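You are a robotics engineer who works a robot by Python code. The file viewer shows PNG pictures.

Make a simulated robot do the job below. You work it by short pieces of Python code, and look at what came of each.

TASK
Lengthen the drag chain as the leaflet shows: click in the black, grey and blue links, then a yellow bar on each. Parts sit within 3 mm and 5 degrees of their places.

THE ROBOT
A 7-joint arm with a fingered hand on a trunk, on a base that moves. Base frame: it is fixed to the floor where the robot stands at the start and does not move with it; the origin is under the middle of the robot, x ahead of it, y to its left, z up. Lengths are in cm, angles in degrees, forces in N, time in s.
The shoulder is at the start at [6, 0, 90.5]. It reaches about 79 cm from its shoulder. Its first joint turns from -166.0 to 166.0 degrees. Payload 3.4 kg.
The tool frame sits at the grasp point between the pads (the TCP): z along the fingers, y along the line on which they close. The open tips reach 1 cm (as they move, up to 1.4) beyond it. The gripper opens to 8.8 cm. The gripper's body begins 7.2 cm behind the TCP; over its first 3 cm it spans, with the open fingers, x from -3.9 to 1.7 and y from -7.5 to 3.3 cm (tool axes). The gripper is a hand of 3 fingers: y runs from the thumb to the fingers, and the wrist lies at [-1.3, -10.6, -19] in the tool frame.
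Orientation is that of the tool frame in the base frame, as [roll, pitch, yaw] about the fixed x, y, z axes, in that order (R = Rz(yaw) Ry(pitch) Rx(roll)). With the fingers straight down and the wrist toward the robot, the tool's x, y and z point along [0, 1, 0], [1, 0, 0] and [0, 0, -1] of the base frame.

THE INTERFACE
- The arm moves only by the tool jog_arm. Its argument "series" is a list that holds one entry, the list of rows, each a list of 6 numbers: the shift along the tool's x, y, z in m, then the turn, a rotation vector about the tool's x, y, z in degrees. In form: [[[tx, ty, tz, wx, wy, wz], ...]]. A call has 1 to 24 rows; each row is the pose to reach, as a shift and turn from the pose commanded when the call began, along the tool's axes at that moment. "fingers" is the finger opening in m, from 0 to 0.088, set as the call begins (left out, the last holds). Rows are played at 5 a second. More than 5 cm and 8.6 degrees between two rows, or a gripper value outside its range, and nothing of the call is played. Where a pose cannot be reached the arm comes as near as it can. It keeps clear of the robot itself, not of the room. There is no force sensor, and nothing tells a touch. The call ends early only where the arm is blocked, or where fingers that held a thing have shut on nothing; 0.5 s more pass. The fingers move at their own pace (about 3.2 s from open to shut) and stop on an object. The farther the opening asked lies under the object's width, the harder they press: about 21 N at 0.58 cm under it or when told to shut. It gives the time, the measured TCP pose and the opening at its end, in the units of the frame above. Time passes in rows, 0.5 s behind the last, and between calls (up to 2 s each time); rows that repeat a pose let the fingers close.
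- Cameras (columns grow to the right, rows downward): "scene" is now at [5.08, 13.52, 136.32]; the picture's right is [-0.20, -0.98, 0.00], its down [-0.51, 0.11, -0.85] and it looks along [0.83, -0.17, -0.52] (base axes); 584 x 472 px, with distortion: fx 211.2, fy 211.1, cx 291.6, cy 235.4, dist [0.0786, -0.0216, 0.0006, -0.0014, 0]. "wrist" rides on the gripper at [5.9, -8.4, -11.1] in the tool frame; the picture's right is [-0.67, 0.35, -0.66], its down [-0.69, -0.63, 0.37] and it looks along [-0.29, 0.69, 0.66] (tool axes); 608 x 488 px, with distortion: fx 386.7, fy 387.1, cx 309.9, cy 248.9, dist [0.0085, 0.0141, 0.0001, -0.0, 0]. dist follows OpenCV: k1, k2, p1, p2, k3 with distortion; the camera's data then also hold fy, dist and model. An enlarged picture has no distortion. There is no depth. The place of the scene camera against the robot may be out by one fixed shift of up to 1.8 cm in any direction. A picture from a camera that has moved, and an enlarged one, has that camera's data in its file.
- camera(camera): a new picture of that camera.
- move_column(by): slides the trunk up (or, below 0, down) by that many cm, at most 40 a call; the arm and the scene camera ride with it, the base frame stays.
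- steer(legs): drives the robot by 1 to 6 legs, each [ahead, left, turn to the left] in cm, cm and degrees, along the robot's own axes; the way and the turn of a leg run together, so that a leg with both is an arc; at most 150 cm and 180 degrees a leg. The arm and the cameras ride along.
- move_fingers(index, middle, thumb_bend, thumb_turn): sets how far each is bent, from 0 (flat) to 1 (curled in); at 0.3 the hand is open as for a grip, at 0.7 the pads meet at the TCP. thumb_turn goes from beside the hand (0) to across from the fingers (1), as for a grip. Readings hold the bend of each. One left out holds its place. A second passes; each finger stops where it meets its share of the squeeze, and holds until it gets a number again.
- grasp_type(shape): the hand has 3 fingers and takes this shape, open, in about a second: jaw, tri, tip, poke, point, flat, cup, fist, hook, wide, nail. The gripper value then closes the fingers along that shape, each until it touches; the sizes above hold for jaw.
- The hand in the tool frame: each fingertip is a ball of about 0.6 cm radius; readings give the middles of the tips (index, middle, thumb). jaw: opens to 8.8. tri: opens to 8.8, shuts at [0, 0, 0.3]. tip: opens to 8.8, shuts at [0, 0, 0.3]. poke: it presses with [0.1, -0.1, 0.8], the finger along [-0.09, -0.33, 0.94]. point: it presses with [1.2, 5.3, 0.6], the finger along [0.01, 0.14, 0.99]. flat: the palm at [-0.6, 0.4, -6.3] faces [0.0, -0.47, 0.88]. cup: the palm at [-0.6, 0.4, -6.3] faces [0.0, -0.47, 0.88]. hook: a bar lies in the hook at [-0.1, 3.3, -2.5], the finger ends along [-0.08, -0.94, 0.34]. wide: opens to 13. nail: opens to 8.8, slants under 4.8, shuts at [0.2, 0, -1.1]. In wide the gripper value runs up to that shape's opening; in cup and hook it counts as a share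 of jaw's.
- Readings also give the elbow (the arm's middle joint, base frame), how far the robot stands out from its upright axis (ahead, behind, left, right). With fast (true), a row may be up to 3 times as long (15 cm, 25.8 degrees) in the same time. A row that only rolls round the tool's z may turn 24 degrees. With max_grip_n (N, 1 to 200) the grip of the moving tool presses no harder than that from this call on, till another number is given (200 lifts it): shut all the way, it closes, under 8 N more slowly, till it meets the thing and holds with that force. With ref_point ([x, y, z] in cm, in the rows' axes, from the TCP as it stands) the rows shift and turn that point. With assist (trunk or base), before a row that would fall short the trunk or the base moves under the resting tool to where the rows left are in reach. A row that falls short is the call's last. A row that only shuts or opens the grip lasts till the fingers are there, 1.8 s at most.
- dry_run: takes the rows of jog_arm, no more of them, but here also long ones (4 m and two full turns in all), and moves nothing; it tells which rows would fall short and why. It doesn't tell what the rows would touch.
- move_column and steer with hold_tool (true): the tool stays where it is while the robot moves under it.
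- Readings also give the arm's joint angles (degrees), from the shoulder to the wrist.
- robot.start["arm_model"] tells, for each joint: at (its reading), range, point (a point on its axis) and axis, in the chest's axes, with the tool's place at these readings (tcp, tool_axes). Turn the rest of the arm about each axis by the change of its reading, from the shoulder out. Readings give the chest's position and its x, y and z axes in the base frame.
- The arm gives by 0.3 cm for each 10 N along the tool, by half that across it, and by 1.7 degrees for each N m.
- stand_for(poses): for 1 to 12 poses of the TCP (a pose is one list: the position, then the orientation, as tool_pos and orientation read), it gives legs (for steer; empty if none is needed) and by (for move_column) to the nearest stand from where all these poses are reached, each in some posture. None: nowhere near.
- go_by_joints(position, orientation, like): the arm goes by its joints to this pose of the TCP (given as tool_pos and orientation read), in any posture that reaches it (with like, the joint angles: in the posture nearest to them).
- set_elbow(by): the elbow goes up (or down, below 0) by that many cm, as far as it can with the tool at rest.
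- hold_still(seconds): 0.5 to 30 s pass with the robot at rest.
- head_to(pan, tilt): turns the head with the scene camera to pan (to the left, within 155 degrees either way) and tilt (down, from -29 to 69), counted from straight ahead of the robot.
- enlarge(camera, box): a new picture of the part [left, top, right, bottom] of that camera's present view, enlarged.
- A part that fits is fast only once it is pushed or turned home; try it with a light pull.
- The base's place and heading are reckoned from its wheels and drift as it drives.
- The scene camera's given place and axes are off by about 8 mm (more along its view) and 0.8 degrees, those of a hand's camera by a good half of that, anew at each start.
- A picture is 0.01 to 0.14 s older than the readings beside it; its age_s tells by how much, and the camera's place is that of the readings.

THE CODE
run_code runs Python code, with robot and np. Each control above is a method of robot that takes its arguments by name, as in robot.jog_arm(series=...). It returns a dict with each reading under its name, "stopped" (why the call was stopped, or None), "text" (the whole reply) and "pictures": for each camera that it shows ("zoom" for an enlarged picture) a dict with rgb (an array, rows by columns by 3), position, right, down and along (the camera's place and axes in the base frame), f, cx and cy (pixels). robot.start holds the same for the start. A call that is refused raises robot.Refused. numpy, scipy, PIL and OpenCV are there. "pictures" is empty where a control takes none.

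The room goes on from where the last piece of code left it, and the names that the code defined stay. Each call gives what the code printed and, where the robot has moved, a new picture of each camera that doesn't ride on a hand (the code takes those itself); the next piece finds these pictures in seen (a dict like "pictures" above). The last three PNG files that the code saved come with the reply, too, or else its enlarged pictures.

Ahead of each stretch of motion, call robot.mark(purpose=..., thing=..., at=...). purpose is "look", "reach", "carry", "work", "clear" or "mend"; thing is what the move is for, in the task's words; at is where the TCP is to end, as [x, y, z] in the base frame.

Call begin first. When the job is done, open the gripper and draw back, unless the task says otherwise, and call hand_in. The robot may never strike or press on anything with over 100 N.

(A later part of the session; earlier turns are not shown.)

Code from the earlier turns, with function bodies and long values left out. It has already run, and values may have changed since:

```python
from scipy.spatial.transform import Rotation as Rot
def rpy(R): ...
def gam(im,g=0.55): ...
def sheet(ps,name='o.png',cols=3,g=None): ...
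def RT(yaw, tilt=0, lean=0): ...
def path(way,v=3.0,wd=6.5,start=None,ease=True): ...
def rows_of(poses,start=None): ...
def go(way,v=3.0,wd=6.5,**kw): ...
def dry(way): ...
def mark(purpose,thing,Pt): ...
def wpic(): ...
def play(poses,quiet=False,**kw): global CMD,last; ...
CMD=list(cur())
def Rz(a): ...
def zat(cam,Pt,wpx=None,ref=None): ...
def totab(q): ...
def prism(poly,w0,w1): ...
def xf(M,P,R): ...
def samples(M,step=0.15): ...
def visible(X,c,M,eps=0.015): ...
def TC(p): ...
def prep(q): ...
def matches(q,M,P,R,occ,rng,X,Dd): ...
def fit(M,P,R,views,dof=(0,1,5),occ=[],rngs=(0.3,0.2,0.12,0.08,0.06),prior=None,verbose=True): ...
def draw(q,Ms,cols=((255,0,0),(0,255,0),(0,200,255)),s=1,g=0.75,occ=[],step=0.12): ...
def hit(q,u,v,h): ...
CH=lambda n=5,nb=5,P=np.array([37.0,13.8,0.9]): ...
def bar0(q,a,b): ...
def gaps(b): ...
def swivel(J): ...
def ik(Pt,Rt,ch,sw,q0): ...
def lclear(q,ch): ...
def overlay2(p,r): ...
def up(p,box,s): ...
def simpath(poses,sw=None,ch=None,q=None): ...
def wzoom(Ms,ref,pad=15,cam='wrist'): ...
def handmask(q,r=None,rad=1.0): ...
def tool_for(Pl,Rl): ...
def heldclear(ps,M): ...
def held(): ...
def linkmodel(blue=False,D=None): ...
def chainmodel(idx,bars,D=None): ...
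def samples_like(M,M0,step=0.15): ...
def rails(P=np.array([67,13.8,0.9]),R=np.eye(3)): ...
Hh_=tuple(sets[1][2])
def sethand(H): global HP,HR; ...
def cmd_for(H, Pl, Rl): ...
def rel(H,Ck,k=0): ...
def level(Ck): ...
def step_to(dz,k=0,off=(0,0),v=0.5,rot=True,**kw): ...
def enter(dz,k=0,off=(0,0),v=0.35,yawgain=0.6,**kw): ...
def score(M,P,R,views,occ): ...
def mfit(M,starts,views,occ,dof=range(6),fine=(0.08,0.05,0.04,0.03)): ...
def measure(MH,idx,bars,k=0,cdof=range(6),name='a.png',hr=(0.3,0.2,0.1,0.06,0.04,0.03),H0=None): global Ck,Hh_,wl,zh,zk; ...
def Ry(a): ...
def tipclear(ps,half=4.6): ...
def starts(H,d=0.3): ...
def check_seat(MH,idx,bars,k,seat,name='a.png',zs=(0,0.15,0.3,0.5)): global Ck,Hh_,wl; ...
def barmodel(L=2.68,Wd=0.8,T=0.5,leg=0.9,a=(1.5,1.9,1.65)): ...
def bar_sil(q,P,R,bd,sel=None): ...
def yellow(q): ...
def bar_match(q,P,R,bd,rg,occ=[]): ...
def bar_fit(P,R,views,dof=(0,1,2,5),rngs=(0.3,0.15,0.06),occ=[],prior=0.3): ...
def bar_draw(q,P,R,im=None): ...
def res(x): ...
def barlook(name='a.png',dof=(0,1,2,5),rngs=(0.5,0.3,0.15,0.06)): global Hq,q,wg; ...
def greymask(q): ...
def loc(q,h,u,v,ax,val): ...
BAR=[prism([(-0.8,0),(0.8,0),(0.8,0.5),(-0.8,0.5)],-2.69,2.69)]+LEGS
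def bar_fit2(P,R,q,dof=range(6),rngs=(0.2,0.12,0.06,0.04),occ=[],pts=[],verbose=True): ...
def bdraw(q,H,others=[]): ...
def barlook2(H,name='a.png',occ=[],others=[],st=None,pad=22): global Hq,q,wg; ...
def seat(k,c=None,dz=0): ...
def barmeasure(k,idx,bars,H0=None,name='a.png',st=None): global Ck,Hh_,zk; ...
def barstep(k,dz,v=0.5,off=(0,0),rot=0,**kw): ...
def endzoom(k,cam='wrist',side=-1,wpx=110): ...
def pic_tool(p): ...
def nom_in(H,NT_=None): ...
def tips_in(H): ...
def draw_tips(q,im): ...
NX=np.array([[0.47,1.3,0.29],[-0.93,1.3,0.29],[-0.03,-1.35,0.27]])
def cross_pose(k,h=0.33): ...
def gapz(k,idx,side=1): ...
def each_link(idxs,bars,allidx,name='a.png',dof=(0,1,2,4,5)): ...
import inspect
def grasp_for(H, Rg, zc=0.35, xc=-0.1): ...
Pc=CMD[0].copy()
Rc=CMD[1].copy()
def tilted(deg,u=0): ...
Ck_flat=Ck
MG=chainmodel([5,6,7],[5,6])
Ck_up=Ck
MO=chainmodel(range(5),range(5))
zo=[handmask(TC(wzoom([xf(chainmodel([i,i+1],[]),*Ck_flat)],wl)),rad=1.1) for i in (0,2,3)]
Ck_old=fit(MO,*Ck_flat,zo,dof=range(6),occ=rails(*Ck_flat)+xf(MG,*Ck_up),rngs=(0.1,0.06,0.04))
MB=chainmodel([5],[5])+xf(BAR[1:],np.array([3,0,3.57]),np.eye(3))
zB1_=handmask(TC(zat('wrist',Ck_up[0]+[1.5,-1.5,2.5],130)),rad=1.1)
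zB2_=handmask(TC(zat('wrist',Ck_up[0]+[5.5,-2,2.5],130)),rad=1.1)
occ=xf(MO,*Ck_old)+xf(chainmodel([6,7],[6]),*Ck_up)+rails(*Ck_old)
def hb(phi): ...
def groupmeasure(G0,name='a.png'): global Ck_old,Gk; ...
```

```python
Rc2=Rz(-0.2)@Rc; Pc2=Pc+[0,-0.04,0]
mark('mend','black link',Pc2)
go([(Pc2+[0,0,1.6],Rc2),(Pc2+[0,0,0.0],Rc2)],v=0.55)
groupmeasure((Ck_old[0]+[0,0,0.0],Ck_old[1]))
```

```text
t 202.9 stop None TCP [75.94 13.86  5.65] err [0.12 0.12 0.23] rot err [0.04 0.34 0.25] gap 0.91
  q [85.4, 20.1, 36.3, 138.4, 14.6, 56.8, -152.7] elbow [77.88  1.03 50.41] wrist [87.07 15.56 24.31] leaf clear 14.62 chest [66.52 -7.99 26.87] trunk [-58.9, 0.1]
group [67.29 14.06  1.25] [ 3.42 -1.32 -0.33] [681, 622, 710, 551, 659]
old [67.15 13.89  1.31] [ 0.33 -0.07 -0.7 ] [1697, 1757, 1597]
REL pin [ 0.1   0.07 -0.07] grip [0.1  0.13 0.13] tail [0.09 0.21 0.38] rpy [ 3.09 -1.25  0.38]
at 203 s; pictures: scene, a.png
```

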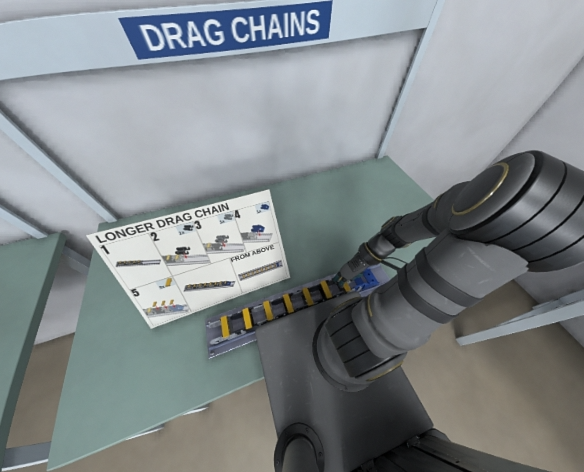

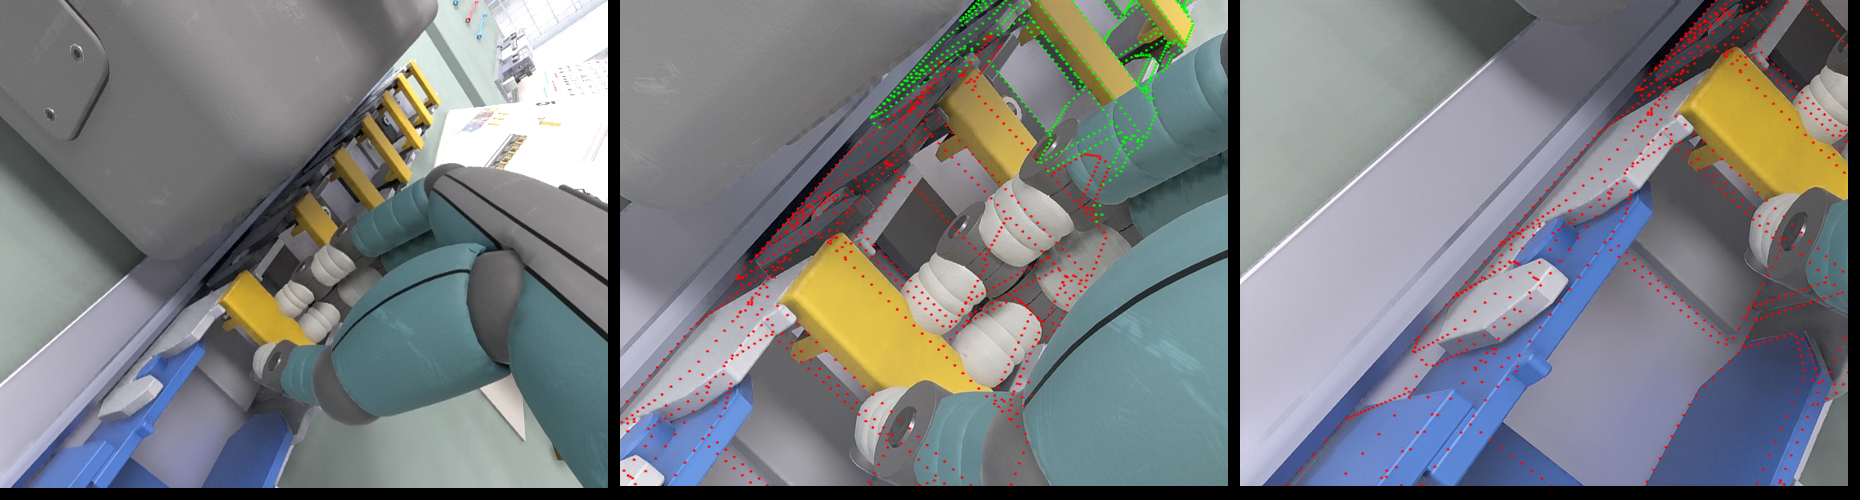

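```python
COLD=(np.array([67.25,13.93,1.26]),Rot.from_euler('xyz',[-0.1,-0.06,-0.25],degrees=True).as_matrix())
def groupmeasure(dzs=(0,0.2,0.4),name='a.png',MG_=None):
    global Ck_old,Gk
    MG_=MG_ or MG; wl=wpic(); G0=(COLD[0]+[0,0,np.mean(dzs)],COLD[1])
    zo=[handmask(TC(wzoom([xf(chainmodel([i,i+1],[]),*COLD)],wl)),rad=1.1) for i in (1,3)]
    zs=[handmask(TC(wzoom([xf(chainmodel([i],[]),*G0)],wl)),rad=1.1) for i in (5,6,7)]
    occ=rails(*COLD)+xf(MO,*COLD); c=[]
    for dz in dzs:
      for dg in (0,-1):
        pv=np.array([9,0,3.8]); Q=G0[1]@Ry(dg); H=(COLD[0]+[0,0,dz]+G0[1]@pv-Q@pv,Q)
        h=fit(MG_,*H,zs,dof=(0,1,2),occ=occ,rngs=(0.25,0.15),verbose=False)
        h=fit(MG_,*h,zs,dof=range(6),occ=occ,rngs=(0.15,0.1,0.06,0.04,0.04),verbose=False); c.append((score(MG_,*h,zs,occ),h))
    s,Gk=max(c,key=lambda c:c[0]); print('group',Gk[0],rpy(Gk[1]),[int(a) for a,b in c])
    occ=rails(*COLD)+xf(MG_,*Gk); c=[]
    for dv in ([0,0,0],[0,0,.18],[0,0,-.18],[0,.18,0],[0,-.18,0]):
        h=fit(MO,COLD[0]+dv,COLD[1],zo,dof=(1,2),occ=occ,rngs=(0.25,0.15),verbose=False)
        h=fit(MO,*h,zo,dof=range(6),occ=occ,rngs=(0.12,0.1,0.06,0.04,0.04),verbose=False); c.append((score(MO,*h,zo,occ),h))
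    s,Ck_old=max(c,key=lambda c:c[0]); print('old',Ck_old[0],rpy(Ck_old[1]),[int(a) for a,b in c])
    f=lambda u:Ck_old[1].T@(Gk[0]+Gk[1]@[u,0,1.77]-Ck_old[0])-[u,0,1.77]
    print('REL pin',f(0),'grip',f(9),'tail',f(20.6),'rpy',rpy(Ck_old[1].T@Gk[1]))
    sheet([gam(wl['rgb'],.75),draw(zs[0],[xf(MG_,*Gk),xf(MO,*Ck_old)],step=.2,g=.6,occ=rails(*Ck_old)),draw(zs[2],[xf(MG_,*Gk)],step=.2,g=.7,occ=rails(*Ck_old))],name)
groupmeasure()
```

```text
group [67.02 14.06  1.44] [-0.35 -0.33 -0.04] [510, 499, 835, 816, 1487, 1487]
old [67.17 14.05  1.31] [-0.08 -0.05 -0.29] [1632, 1597, 1638, 2381, 1348]
REL pin [-0.16  0.02  0.13] grip [-0.16  0.06  0.17] tail [-0.16  0.11  0.23] rpy [-0.27 -0.28  0.25]
at 203 s; pictures: a.png
```

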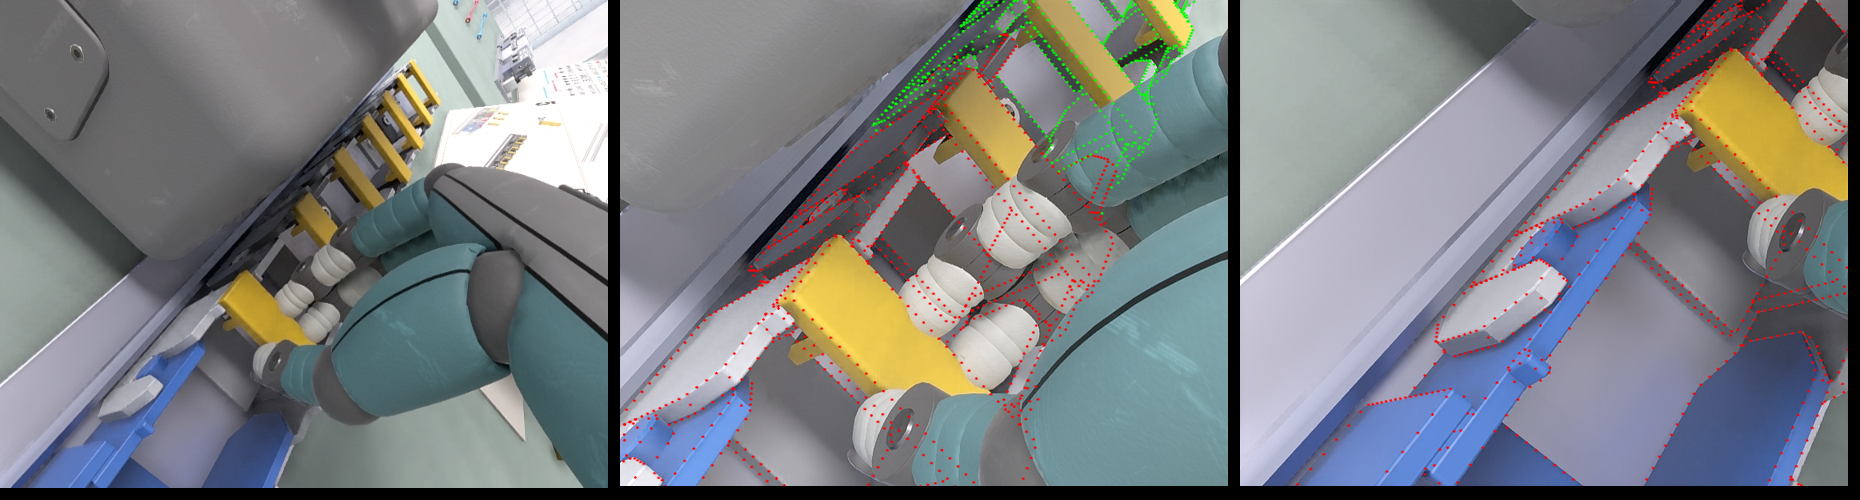

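```python
Ck=Gk
Rp=RT(91.5,0,-2)
H1=seat(0,(COLD[0]+[-0.1,0.03,0.15],Rz(-0.3)))
Pp=grasp_for(H1,Rp,zc=0.33); print(Pp,CMD[0],rpy(CMD[1]),rpy(Rp))
way=[(CMD[0]+[0,0,1.7],CMD[1]),(CMD[0]+[-3,0,2.3],Rp),(Pp+[0,0,1.6],Rp),(Pp,Rp)]
ps=path(way,v=1.5); simpath(ps+[(Pp-[0,0,1.2],Rp)]); dry(way+[(Pp-[0,0,1.2],Rp)])
```

```text
[70.12 13.83  5.6 ] [75.82 13.75  5.42] [178.43   0.94 -86.84] [180.    2.  -88.5]
min leaf clearance 10.54, max ik err 0.53 end q [  81.   18.   40.  147.   23.   47. -152.]
would fall short: row 3, 4, 5 (row 3: joint 4 at its end (1 is at the shoulder); short by 1.9 cm and 0.0 degrees; the last pose is in reach with the trunk moved by -15.0 cm; with assist the robot looks for a place from which the rows are in reach)
fingertips at the last pose, as now bent (base frame): [[91.5, -52.1, 88.9], [92.8, -51.5, 88.9], [93.0, -54.0, 88.9]]
at 203 s; pictures: scene
```

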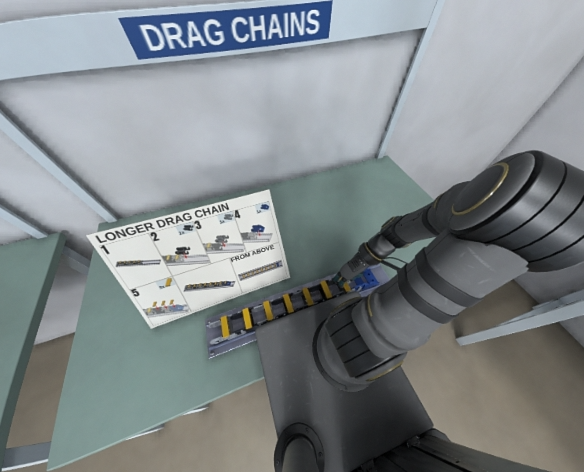

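```python
for yw,tl,ln in [(95,2,4),(95,3,5),(96,3,6),(96,4,7)]:
    Rp=RT(yw,tl,ln); Pp=grasp_for(H1,Rp,zc=0.33); print(yw,tl,ln,Pp,(np.array([H1[1].T@(Pp+Rp@t-H1[0]) for t in NX])).ravel())
    way=[(CMD[0]+[0,0,1.7],CMD[1]),(CMD[0]+[-3,0,2.3],Rp),(Pp+[0,0,1.6],Rp),(Pp,Rp)]
    simpath([(Pp,Rp),(Pp-[0,0,1.3],Rp)]); print(robot.dry_run(series=[rows_of(way+[(Pp-[0,0,1.3],Rp),(Pp-[0.3,0.3,1.3],Rp)])])['text'][:150])
```

```text
95 2 4 [70.14 13.86  5.61] [-1.27 -0.69  0.42 -1.4   0.7   0.32  1.32  0.05  0.31]
min leaf clearance 10.40, max ik err 0.00 end q [  73.   20.   36.  144.   19.   50. -146.]
every row is in reach
fingertips at the last pose, as now bent (base frame): [[91.1, -52.0, 88.9], [92.3, -51.3, 88.7], [92.7, -53.8, 88.8]]
95 3 5 [70.14 13.87  5.61] [-1.27 -0.68  0.45 -1.4   0.71  0.33  1.32  0.05  0.29]
min leaf clearance 10.36, max ik err 0.00 end q [  71.   21.   34.  143.   19.   52. -145.]
every row is in reach
fingertips at the last pose, as now bent (base frame): [[91.1, -52.0, 89.0], [92.3, -51.3, 88.7], [92.7, -53.8, 88.8]]
96 3 6 [70.14 13.87  5.61] [-1.26 -0.7   0.46 -1.41  0.68  0.31  1.32  0.07  0.29]
min leaf clearance 10.30, max ik err 0.00 end q [  70.   22.   33.  142.   18.   52. -144.]
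every row is in reach
fingertips at the last pose, as now bent (base frame): [[91.1, -52.0, 89.0], [92.3, -51.3, 88.7], [92.7, -53.8, 88.8]]
96 4 7 [70.15 13.88  5.61] [-1.26 -0.7   0.49 -1.41  0.68  0.32  1.32  0.07  0.27]
min leaf clearance 10.26, max ik err 0.00 end q [  68.   23.   32.  141.   18.   53. -143.]
every row is in reach
fingertips at the last pose, as now bent (base frame): [[91.1, -52.1, 89.0], [92.3, -51.3, 88.7], [92.7, -53.8, 88.8]]
at 203 s; pictures: scene
```

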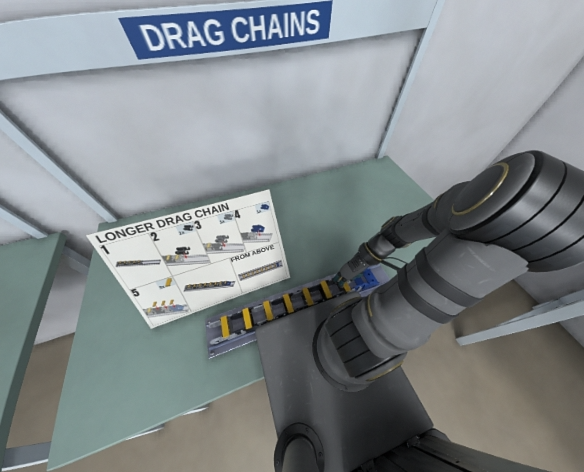

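```python
Rp=RT(94.5,2,4.5); Pp=grasp_for(H1,Rp,zc=0.35)
mark('mend','black link',Pp)
S0=(CMD[0]+[0,0,-0.08],CMD[1])
play([S0]*3,fingers=0.036)
go([(CMD[0]+[0,0,1.8],CMD[1]),(CMD[0]+[-3,0.05,2.5],Rp),(Pp+[0,0,1.5],Rp)],v=1.4)
groupmeasure(dzs=(-0.1,0.1,0.3))
wg=wpic(); H1=seat(0,Gk); print(nom_in(H1,NX)); print(tips_in(H1))
```

```text
t 204.6 stop None TCP [75.9  13.89  5.5 ] err [0.08 0.15 0.16] rot err [0.04 0.34 0.25] gap 3.57
  q [85.3, 20.5, 36.2, 138.3, 14.5, 56.6, -152.7] elbow [78.03  1.06 50.33] wrist [87.08 15.58 24.17] leaf clear 14.54 chest [66.51 -7.98 26.87] trunk [-58.9, 0.1]
t 206.7 stop None TCP [70.34 13.98  7.24] err [0.21 0.12 0.12] rot err [-0.21  0.18 -0.11] gap 3.57
  q [79.2, 13.1, 42.2, 144.0, 21.0, 57.6, -144.3] elbow [74.31  1.92 51.7 ] wrist [81.4  17.66 25.64] leaf clear 11.61 chest [66.5  -7.98 26.87] trunk [-58.9, 0.1]
group [66.97 13.99  1.37] [-0.11  0.55 -0.16] [891, 702, 1078, 727, 1078, 1078]
old [67.   13.94  1.18] [-0.79  0.09 -0.31] [1855, 1855, 1856, 1859, 1217]
REL pin [-0.02  0.02  0.19] grip [-0.02  0.05  0.12] tail [-0.02  0.08  0.02] rpy [0.68 0.47 0.15]
[[-1.04 -0.61  2.03]
 [-1.15  0.78  1.92]
 [ 1.56  0.09  1.94]]
[[-2.15 -0.69  2.12]
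 [-2.2   0.75  1.8 ]
 [ 2.68  0.17  1.99]]
at 207 s; pictures: scene, a.png
```

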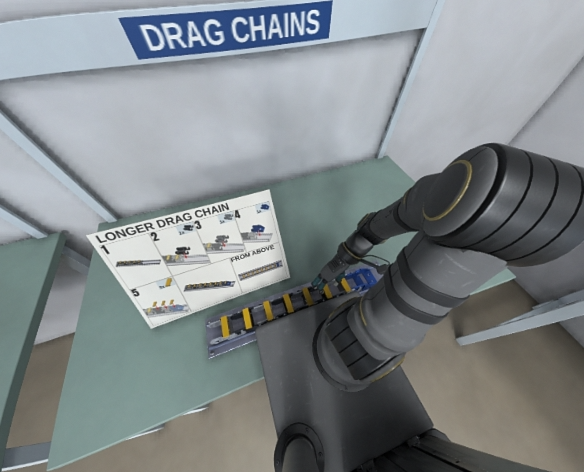

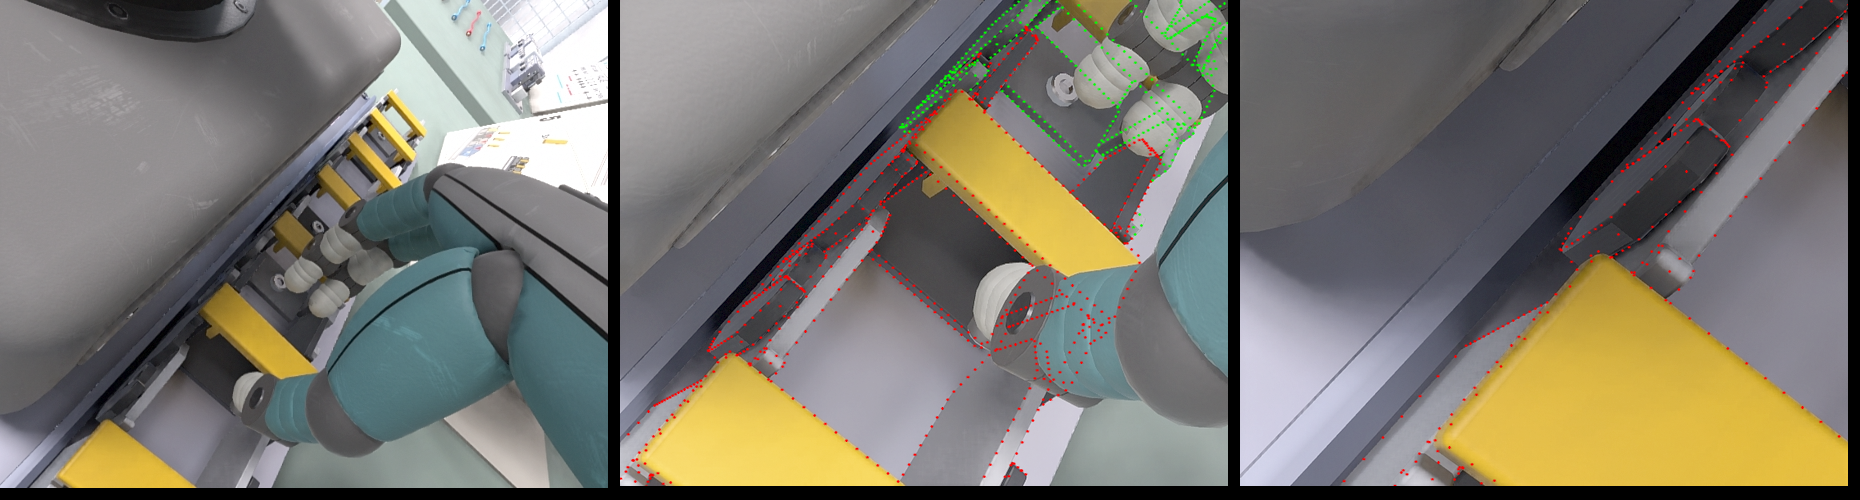

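```python
T=CMD[0]+[-0.28,0.0,-1.55]
go([(T+[0,0,0.8],Rp),(T,Rp)],v=0.7)
groupmeasure(dzs=(-0.1,0.1,0.3))
wg=wpic(); H1=seat(0,Gk); print(nom_in(H1,NX)); print(tips_in(H1))
```

```text
t 207.9 stop None TCP [70.03 13.93  5.75] err [0.18 0.06 0.18] rot err [-0.42  0.27 -0.12] gap 3.57
  q [77.6, 17.5, 41.0, 144.1, 19.1, 53.5, -143.3] elbow [76.09  2.5  50.97] wrist [81.07 17.7  24.12] leaf clear 10.79 chest [66.5  -7.98 26.87] trunk [-58.9, 0.1]
group [67.2  14.05  1.49] [-0.17  0.55 -0.13] [617, 612, 1011, 1011, 1011, 1010]
old [67.22 14.    1.26] [-0.97  0.08 -0.3 ] [1506, 1745, 1188, 1749, 1188]
REL pin [0.   0.02 0.23] grip [-0.    0.04  0.15] tail [-0.    0.08  0.06] rpy [0.79 0.47 0.17]
[[-1.32 -0.57  0.53]
 [-1.43  0.82  0.41]
 [ 1.29  0.13  0.43]]
[[-2.43 -0.65  0.62]
 [-2.48  0.79  0.3 ]
 [ 2.4   0.21  0.48]]
at 208 s; pictures: scene, a.png
```

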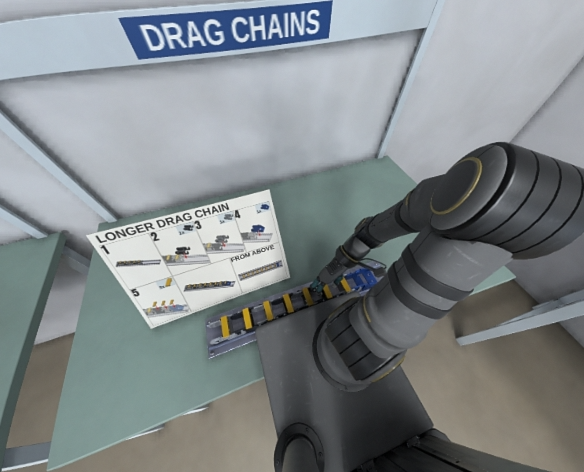

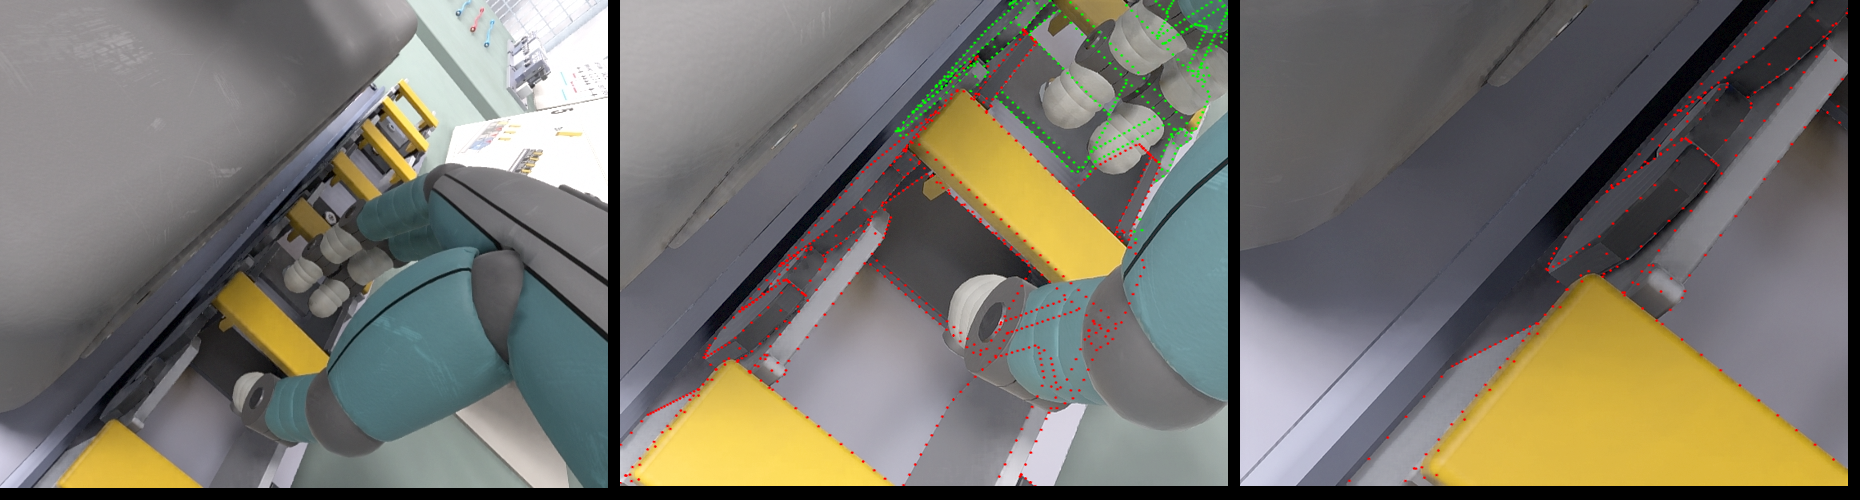

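```python
T=(CMD[0]+[-0.03,-0.03,-0.15],CMD[1])
play([T]*6,fingers=0.0,max_grip_n=16)
groupmeasure(dzs=(-0.1,0.1,0.3))
wg=wpic(); H1=seat(0,Gk); print(nom_in(H1,NX)); print(tips_in(H1))
```

```text
t 209.7 stop None TCP [69.96 13.87  5.48] err [0.14 0.04 0.06] rot err [-0.42  0.27 -0.22] gap 1.12
  q [77.6, 17.9, 40.8, 144.2, 18.9, 53.0, -143.3] elbow [76.25  2.53 50.89] wrist [81.07 17.61 23.95] leaf clear 10.75 chest [66.49 -7.98 26.87] trunk [-58.9, 0.1]
group [67.12 13.99  1.38] [-0.25  0.45 -0.11] [1003, 1003, 1003, 1003, 1003, 1003]
old [67.11 13.94  1.19] [-0.85 -0.01 -0.29] [1779, 1779, 1779, 1780, 1181]
REL pin [0.02 0.03 0.19] grip [0.02 0.05 0.12] tail [0.02 0.09 0.03] rpy [0.6  0.45 0.18]
[[-1.44 -0.65  0.32]
 [-1.55  0.74  0.21]
 [ 1.16  0.05  0.22]]
[[-1.18 -0.67  0.31]
 [-1.28  0.78  0.14]
 [ 1.14 -0.11  0.39]]
at 210 s; pictures: scene, a.png
```

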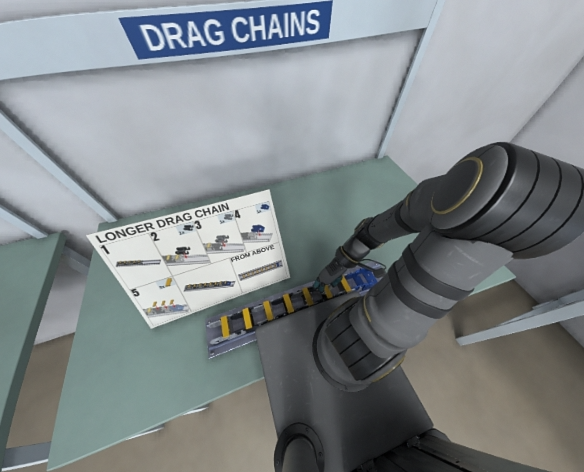

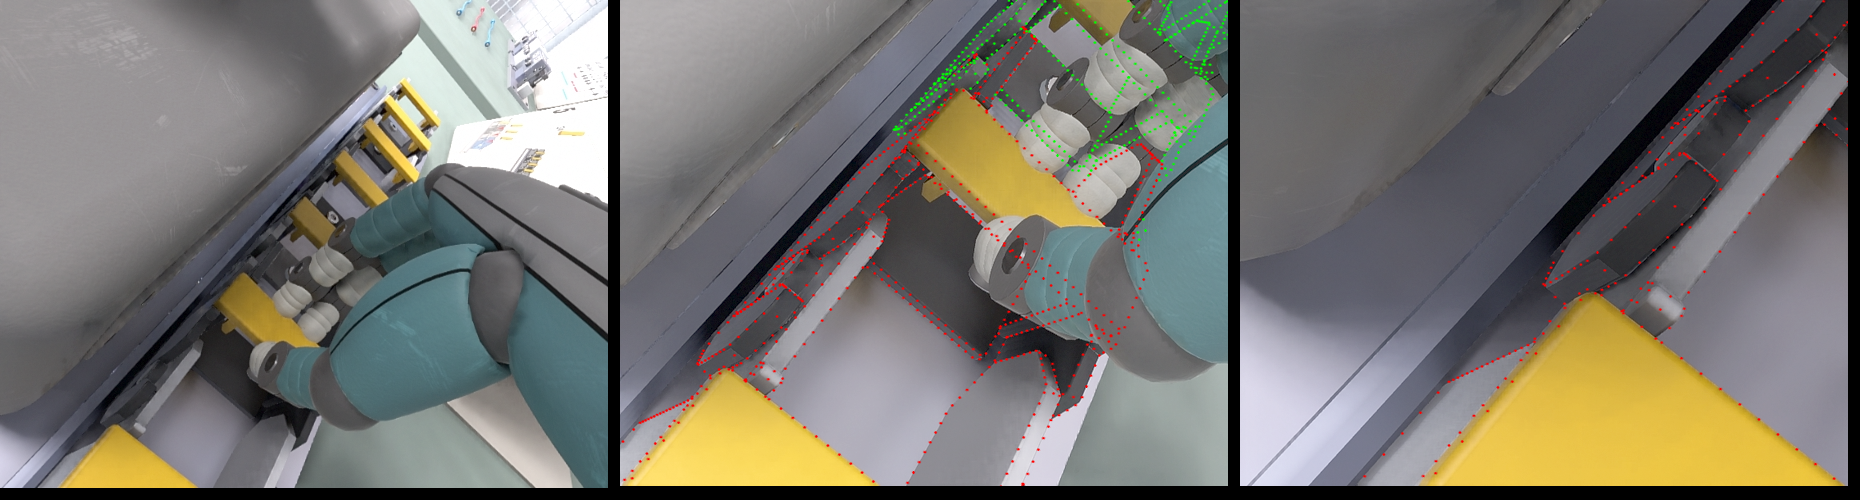

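```python
Pc=CMD[0].copy(); Rc=CMD[1].copy()
mark('mend','black link',Pc+[0,0,-0.2])
play([(Pc+[0,0,-z],Rc) for z in (0.25,0.55,0.8,1.0,1.0)])
groupmeasure(dzs=(-0.2,0,0.2))
wg=wpic(); H1=seat(0,Gk); print(nom_in(H1,NX)); print(tips_in(H1))
```

```text
t 211.2 stop None TCP [69.9  13.93  5.  ] err [0.08 0.1  0.58] rot err [-0.43  0.37 -0.13] gap 0.98
  q [76.9, 19.8, 40.0, 144.0, 18.0, 51.7, -142.9] elbow [76.96  2.74 50.54] wrist [81.02 17.58 23.34] leaf clear 10.51 chest [66.45 -8.03 26.88] trunk [-58.9, 0.1]
group [67.15 13.85  1.27] [-0.26  0.06 -0.12] [970, 970, 970, 970, 970, 970]
old [67.17 13.84  1.22] [-0.82  0.09 -0.35] [1861, 1861, 1861, 1623, 1574]
REL pin [-0.02 -0.01  0.05] grip [-0.02  0.03  0.05] tail [-0.02  0.07  0.06] rpy [ 0.55 -0.03  0.23]
[[-1.44 -0.63 -0.1 ]
 [-1.55  0.76 -0.21]
 [ 1.16  0.07 -0.22]]
[[-1.14 -0.49 -0.3 ]
 [-1.19  0.75 -0.16]
 [ 1.14 -0.09 -0.06]]
at 211 s; pictures: scene, a.png
```

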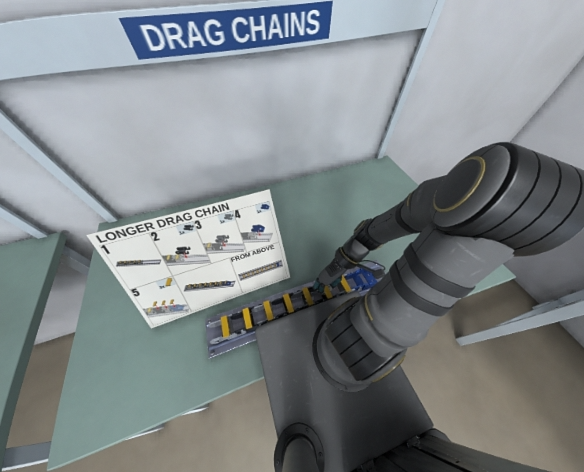

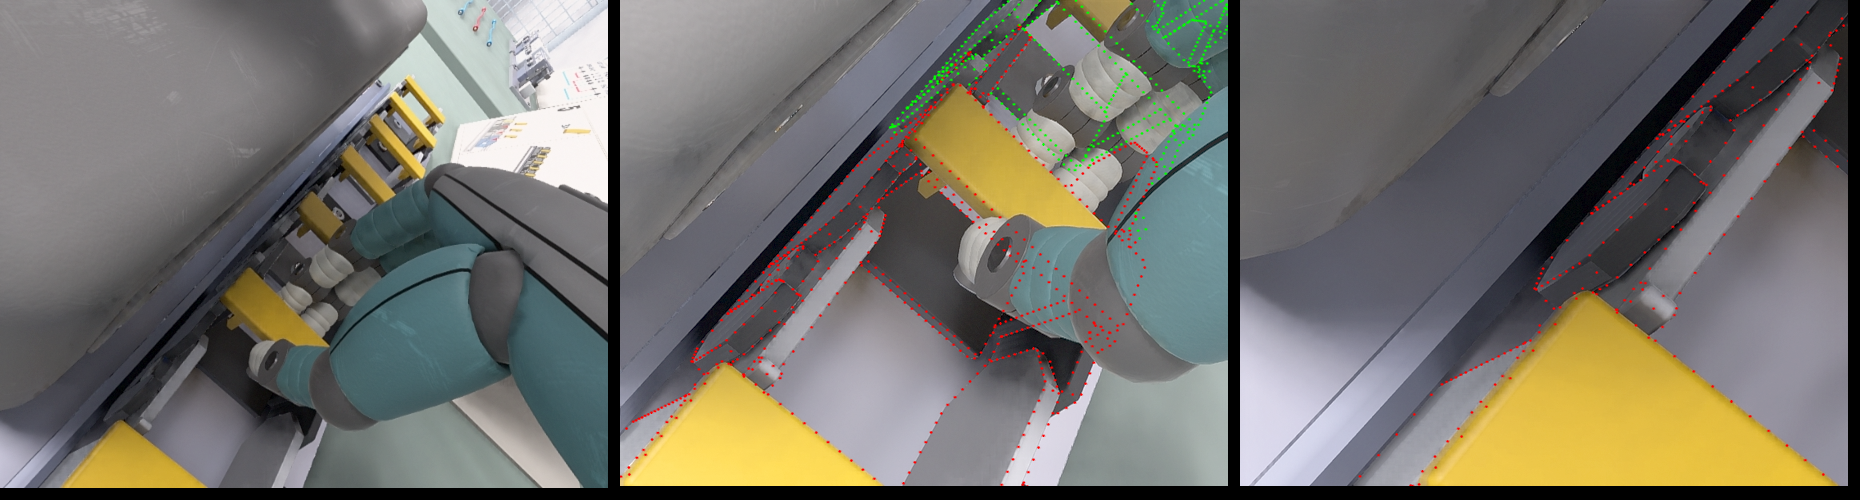

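```python
play([(Pc+[0,0,z],Rc) for z in (-0.65,-0.35,-0.25)])
groupmeasure(dzs=(-0.2,0,0.2),name='b.png')
wg=wpic(); H1=seat(0,Gk); print(nom_in(H1,NX)); print(tips_in(H1))
play([(Pc+[0,0,z],Rc) for z in (-0.2,-0.05,0.1,0.2)],fingers=0.0,max_grip_n=5)
groupmeasure(dzs=(-0.2,0,0.2,0.4))
wg=wpic(); H1=seat(0,Gk); print(nom_in(H1,NX)); print(tips_in(H1))
Ck=Gk; im=gapz(0,[4,5,6,7],side=-1); sheet([im],'c.png')
```

```text
t 212.1 stop None TCP [69.96 13.92  5.1 ] err [ 0.13  0.08 -0.07] rot err [-0.3  -0.02 -0.2 ] gap 0.92
  q [77.1, 18.8, 40.4, 144.3, 18.6, 52.0, -143.1] elbow [76.59  2.67 50.7 ] wrist [80.94 17.58 23.58] leaf clear 10.54 chest [66.48 -7.98 26.85] trunk [-58.9, 0.1]
group [67.21 13.85  1.27] [-0.32 -0.06 -0.05] [975, 975, 975, 974, 974, 975]
old [67.2  13.85  1.18] [-0.83  0.06 -0.3 ] [1865, 1866, 1866, 1585, 1629]
REL pin [ 0.01 -0.01  0.09] grip [0.01 0.03 0.11] tail [0.01 0.07 0.13] rpy [ 0.51 -0.13  0.24]
[[-1.47 -0.62  0.07]
 [-1.58  0.77 -0.04]
 [ 1.13  0.07 -0.05]]
[[-1.17 -0.48 -0.13]
 [-1.22  0.76  0.02]
 [ 1.11 -0.09  0.11]]
t 213.2 stop None TCP [69.98 13.92  5.49] err [ 0.16  0.08 -0.13] rot err [-0.31  0.18 -0.11] gap 1.16
  q [77.6, 17.4, 40.9, 144.3, 19.2, 53.3, -143.3] elbow [76.06  2.47 50.99] wrist [81.04 17.59 24.09] leaf clear 10.81 chest [66.5  -7.99 26.87] trunk [-58.9, 0.1]
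group [67.15 13.92  1.21] [-0.21  0.01 -0.01] [985, 986, 986, 986, 986, 986, 985, 980]
old [67.14 13.91  1.13] [-0.91  0.06 -0.24] [1789, 1789, 1790, 1781, 1200]
REL pin [ 0.01 -0.01  0.08] grip [0.01 0.02 0.09] tail [0.01 0.07 0.1 ] rpy [ 0.7  -0.05  0.22]
[[-1.39 -0.59  0.6 ]
 [-1.5   0.8   0.48]
 [ 1.21  0.1   0.48]]
[[-1.09 -0.55  0.6 ]
 [-1.14  0.78  0.44]
 [ 1.34  0.05  0.53]]
bar offset (y,z only) [0.   0.11 0.32] score 17
at 213 s; pictures: scene, b.png, a.png, c.png
```

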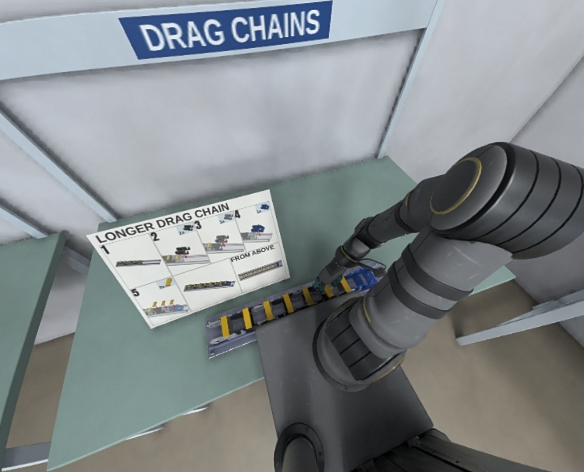

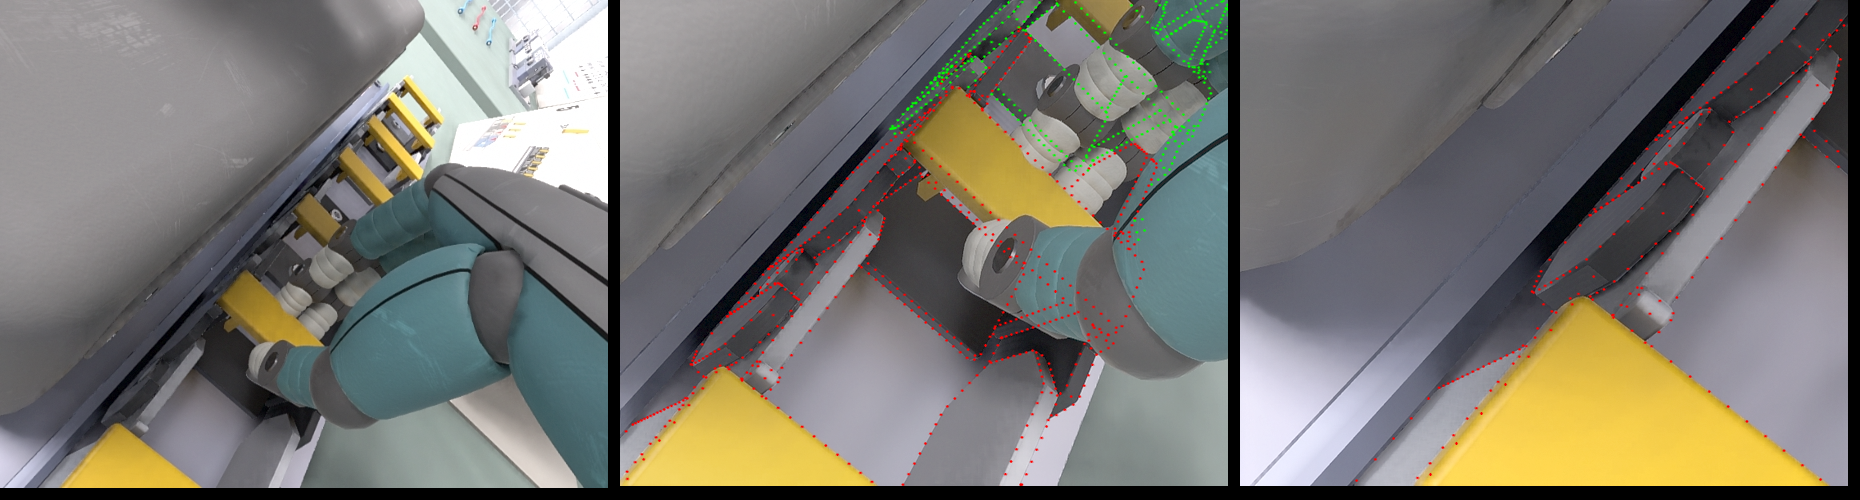

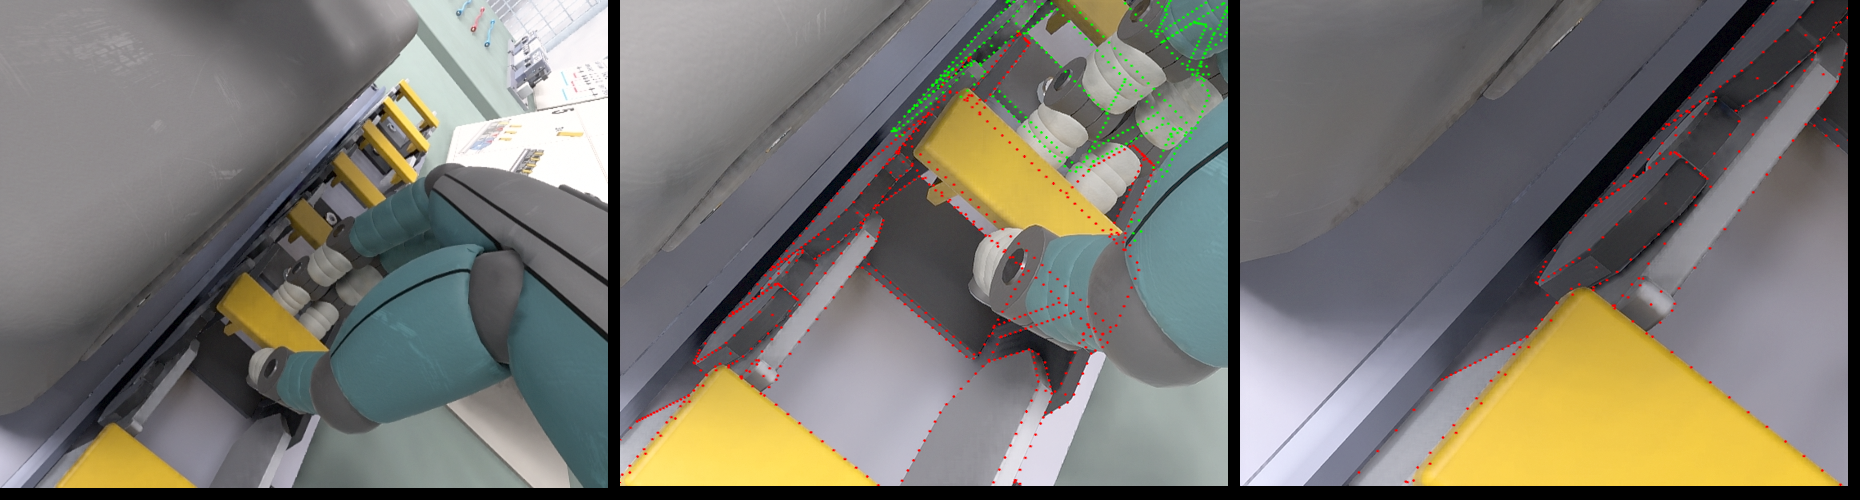

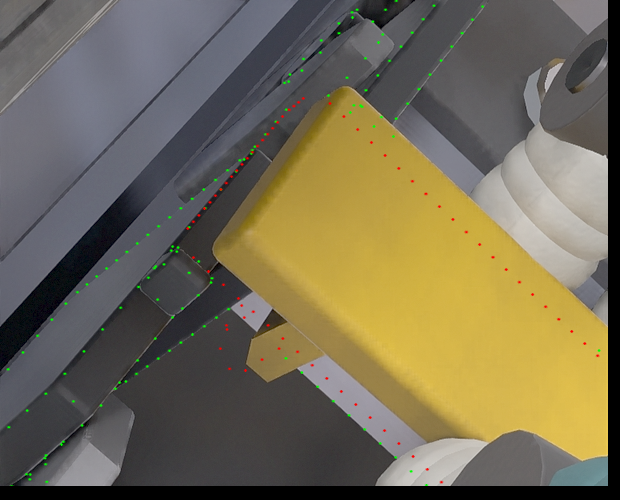

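```python
mark('mend','yellow bar',Pc+[0,0,1.3])
play([(Pc+[0,0,z],Rc) for z in (0.3,0.55,0.9,1.2,1.35)],fingers=0.0,max_grip_n=15)
CK0=(Gk[0].copy(),Gk[1].copy())
d,a=barmeasure(0,[4,5,6,7],[4,6],H0=seat(0,Gk,1.55)); print(Ck[0],rpy(Ck[1])); print(nom_in(Hh_,NX))
```

```text
t 214.7 stop None TCP [69.88 14.06  6.94] err [0.06 0.23 0.17] rot err [-0.31  0.18 -0.01] gap 0.9
  q [78.4, 13.6, 42.3, 144.4, 21.4, 56.5, -144.0] elbow [74.46  2.07 51.62] wrist [80.95 17.75 25.38] leaf clear 11.23 chest [66.5  -7.98 26.87] trunk [-58.9, 0.1]
fit P [67.08 13.94  1.28] rpy [-0.27  0.01 -0.25] n [714, 854] rms 0.64
bar P [70.17 14.13  6.79] rpy [-0.69 -0.56  4.38] n 34 42 score 66 sd [0.03 0.01 0.04 0.48 0.66 0.35]
tips [-1.2  -0.65 -0.02 -1.3   0.83 -0.25  1.11 -0.09 -0.09]
REL [0.08 0.18 1.94] [-0.42 -0.6   4.62]
[67.08 13.94  1.28] [-0.27  0.01 -0.25]
[[-1.61 -0.57 -0.04]
 [-1.61  0.83 -0.14]
 [ 1.04 -0.08 -0.18]]
at 215 s; pictures: scene, a.png
```

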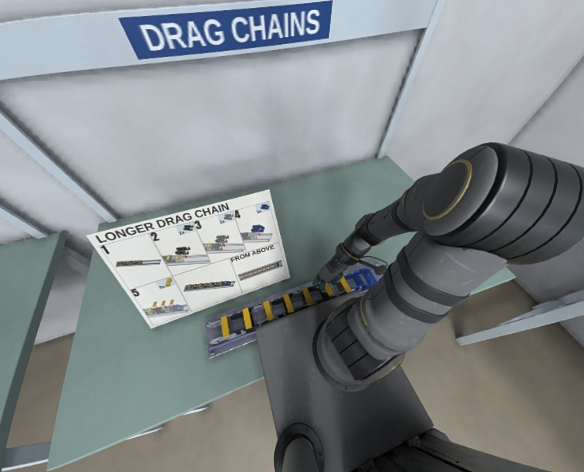

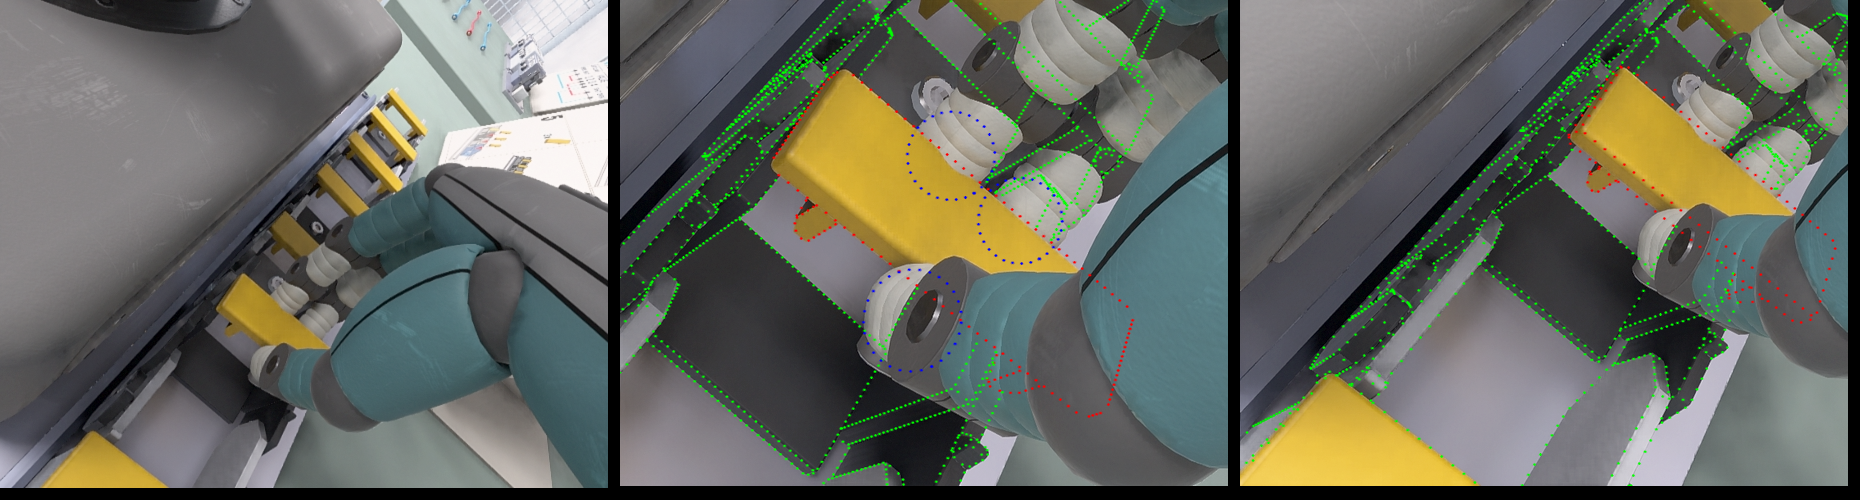

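```python
S=seat(0,Ck,0.95); t=cmd_for(Hh_,S[0]+S[1]@[0.06,-0.03,0],Rz(-4.3)@Hh_[1])
txt=robot.dry_run(series=[rows_of([t,(t[0]-[0,0,0.9],t[1]),(t[0]-[0.1,0.1,1.7],t[1])])])['text']; print(txt)
if txt.startswith('every'):
    mark('mend','yellow bar',t[0]-[0,0,0.8])
    go([(np.r_[t[0][:2],CMD[0][2]-0.35],t[1]),t],v=0.5,wd=2.5)
    d,a=barmeasure(0,[4,5,6,7],[4,6]); print(Ck[0],rpy(Ck[1])); print(nom_in(Hh_,NX))
```

```text
every row is in reach
fingertips at the last pose, as now bent (base frame): [[91.0, -52.1, 88.7], [92.3, -51.4, 88.5], [92.5, -53.9, 88.7]]
t 216.1 stop None TCP [69.84 13.85  6.02] err [0.06 0.21 0.24] rot err [-0.1   0.2   0.09] gap 0.98
  q [79.2, 15.2, 40.8, 145.9, 22.7, 53.1, -143.9] elbow [75.26  2.03 51.36] wrist [81.16 16.64 24.36] leaf clear 10.85 chest [66.5  -7.98 26.87] trunk [-58.9, 0.1]
fit P [67.22 13.95  1.21] rpy [ 0.1   0.1  -0.26] n [683, 783] rms 0.64
bar P [70.35 13.84  5.82] rpy [-1.12 -2.93 -1.34] n 33 42 score 60 sd [0.04 0.01 0.04 0.61 0.9  0.35]
tips [-1.26 -0.72 -0.17 -1.39  0.85 -0.24  1.04 -0.01 -0.2 ]
REL [ 0.13 -0.08  1.05] [-1.22 -3.04 -1.08]
[67.22 13.95  1.21] [ 0.1   0.1  -0.26]
[[-1.66 -0.56 -0.04]
 [-1.7   0.83 -0.13]
 [ 0.96  0.   -0.28]]
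at 216 s; pictures: scene, a.png
```

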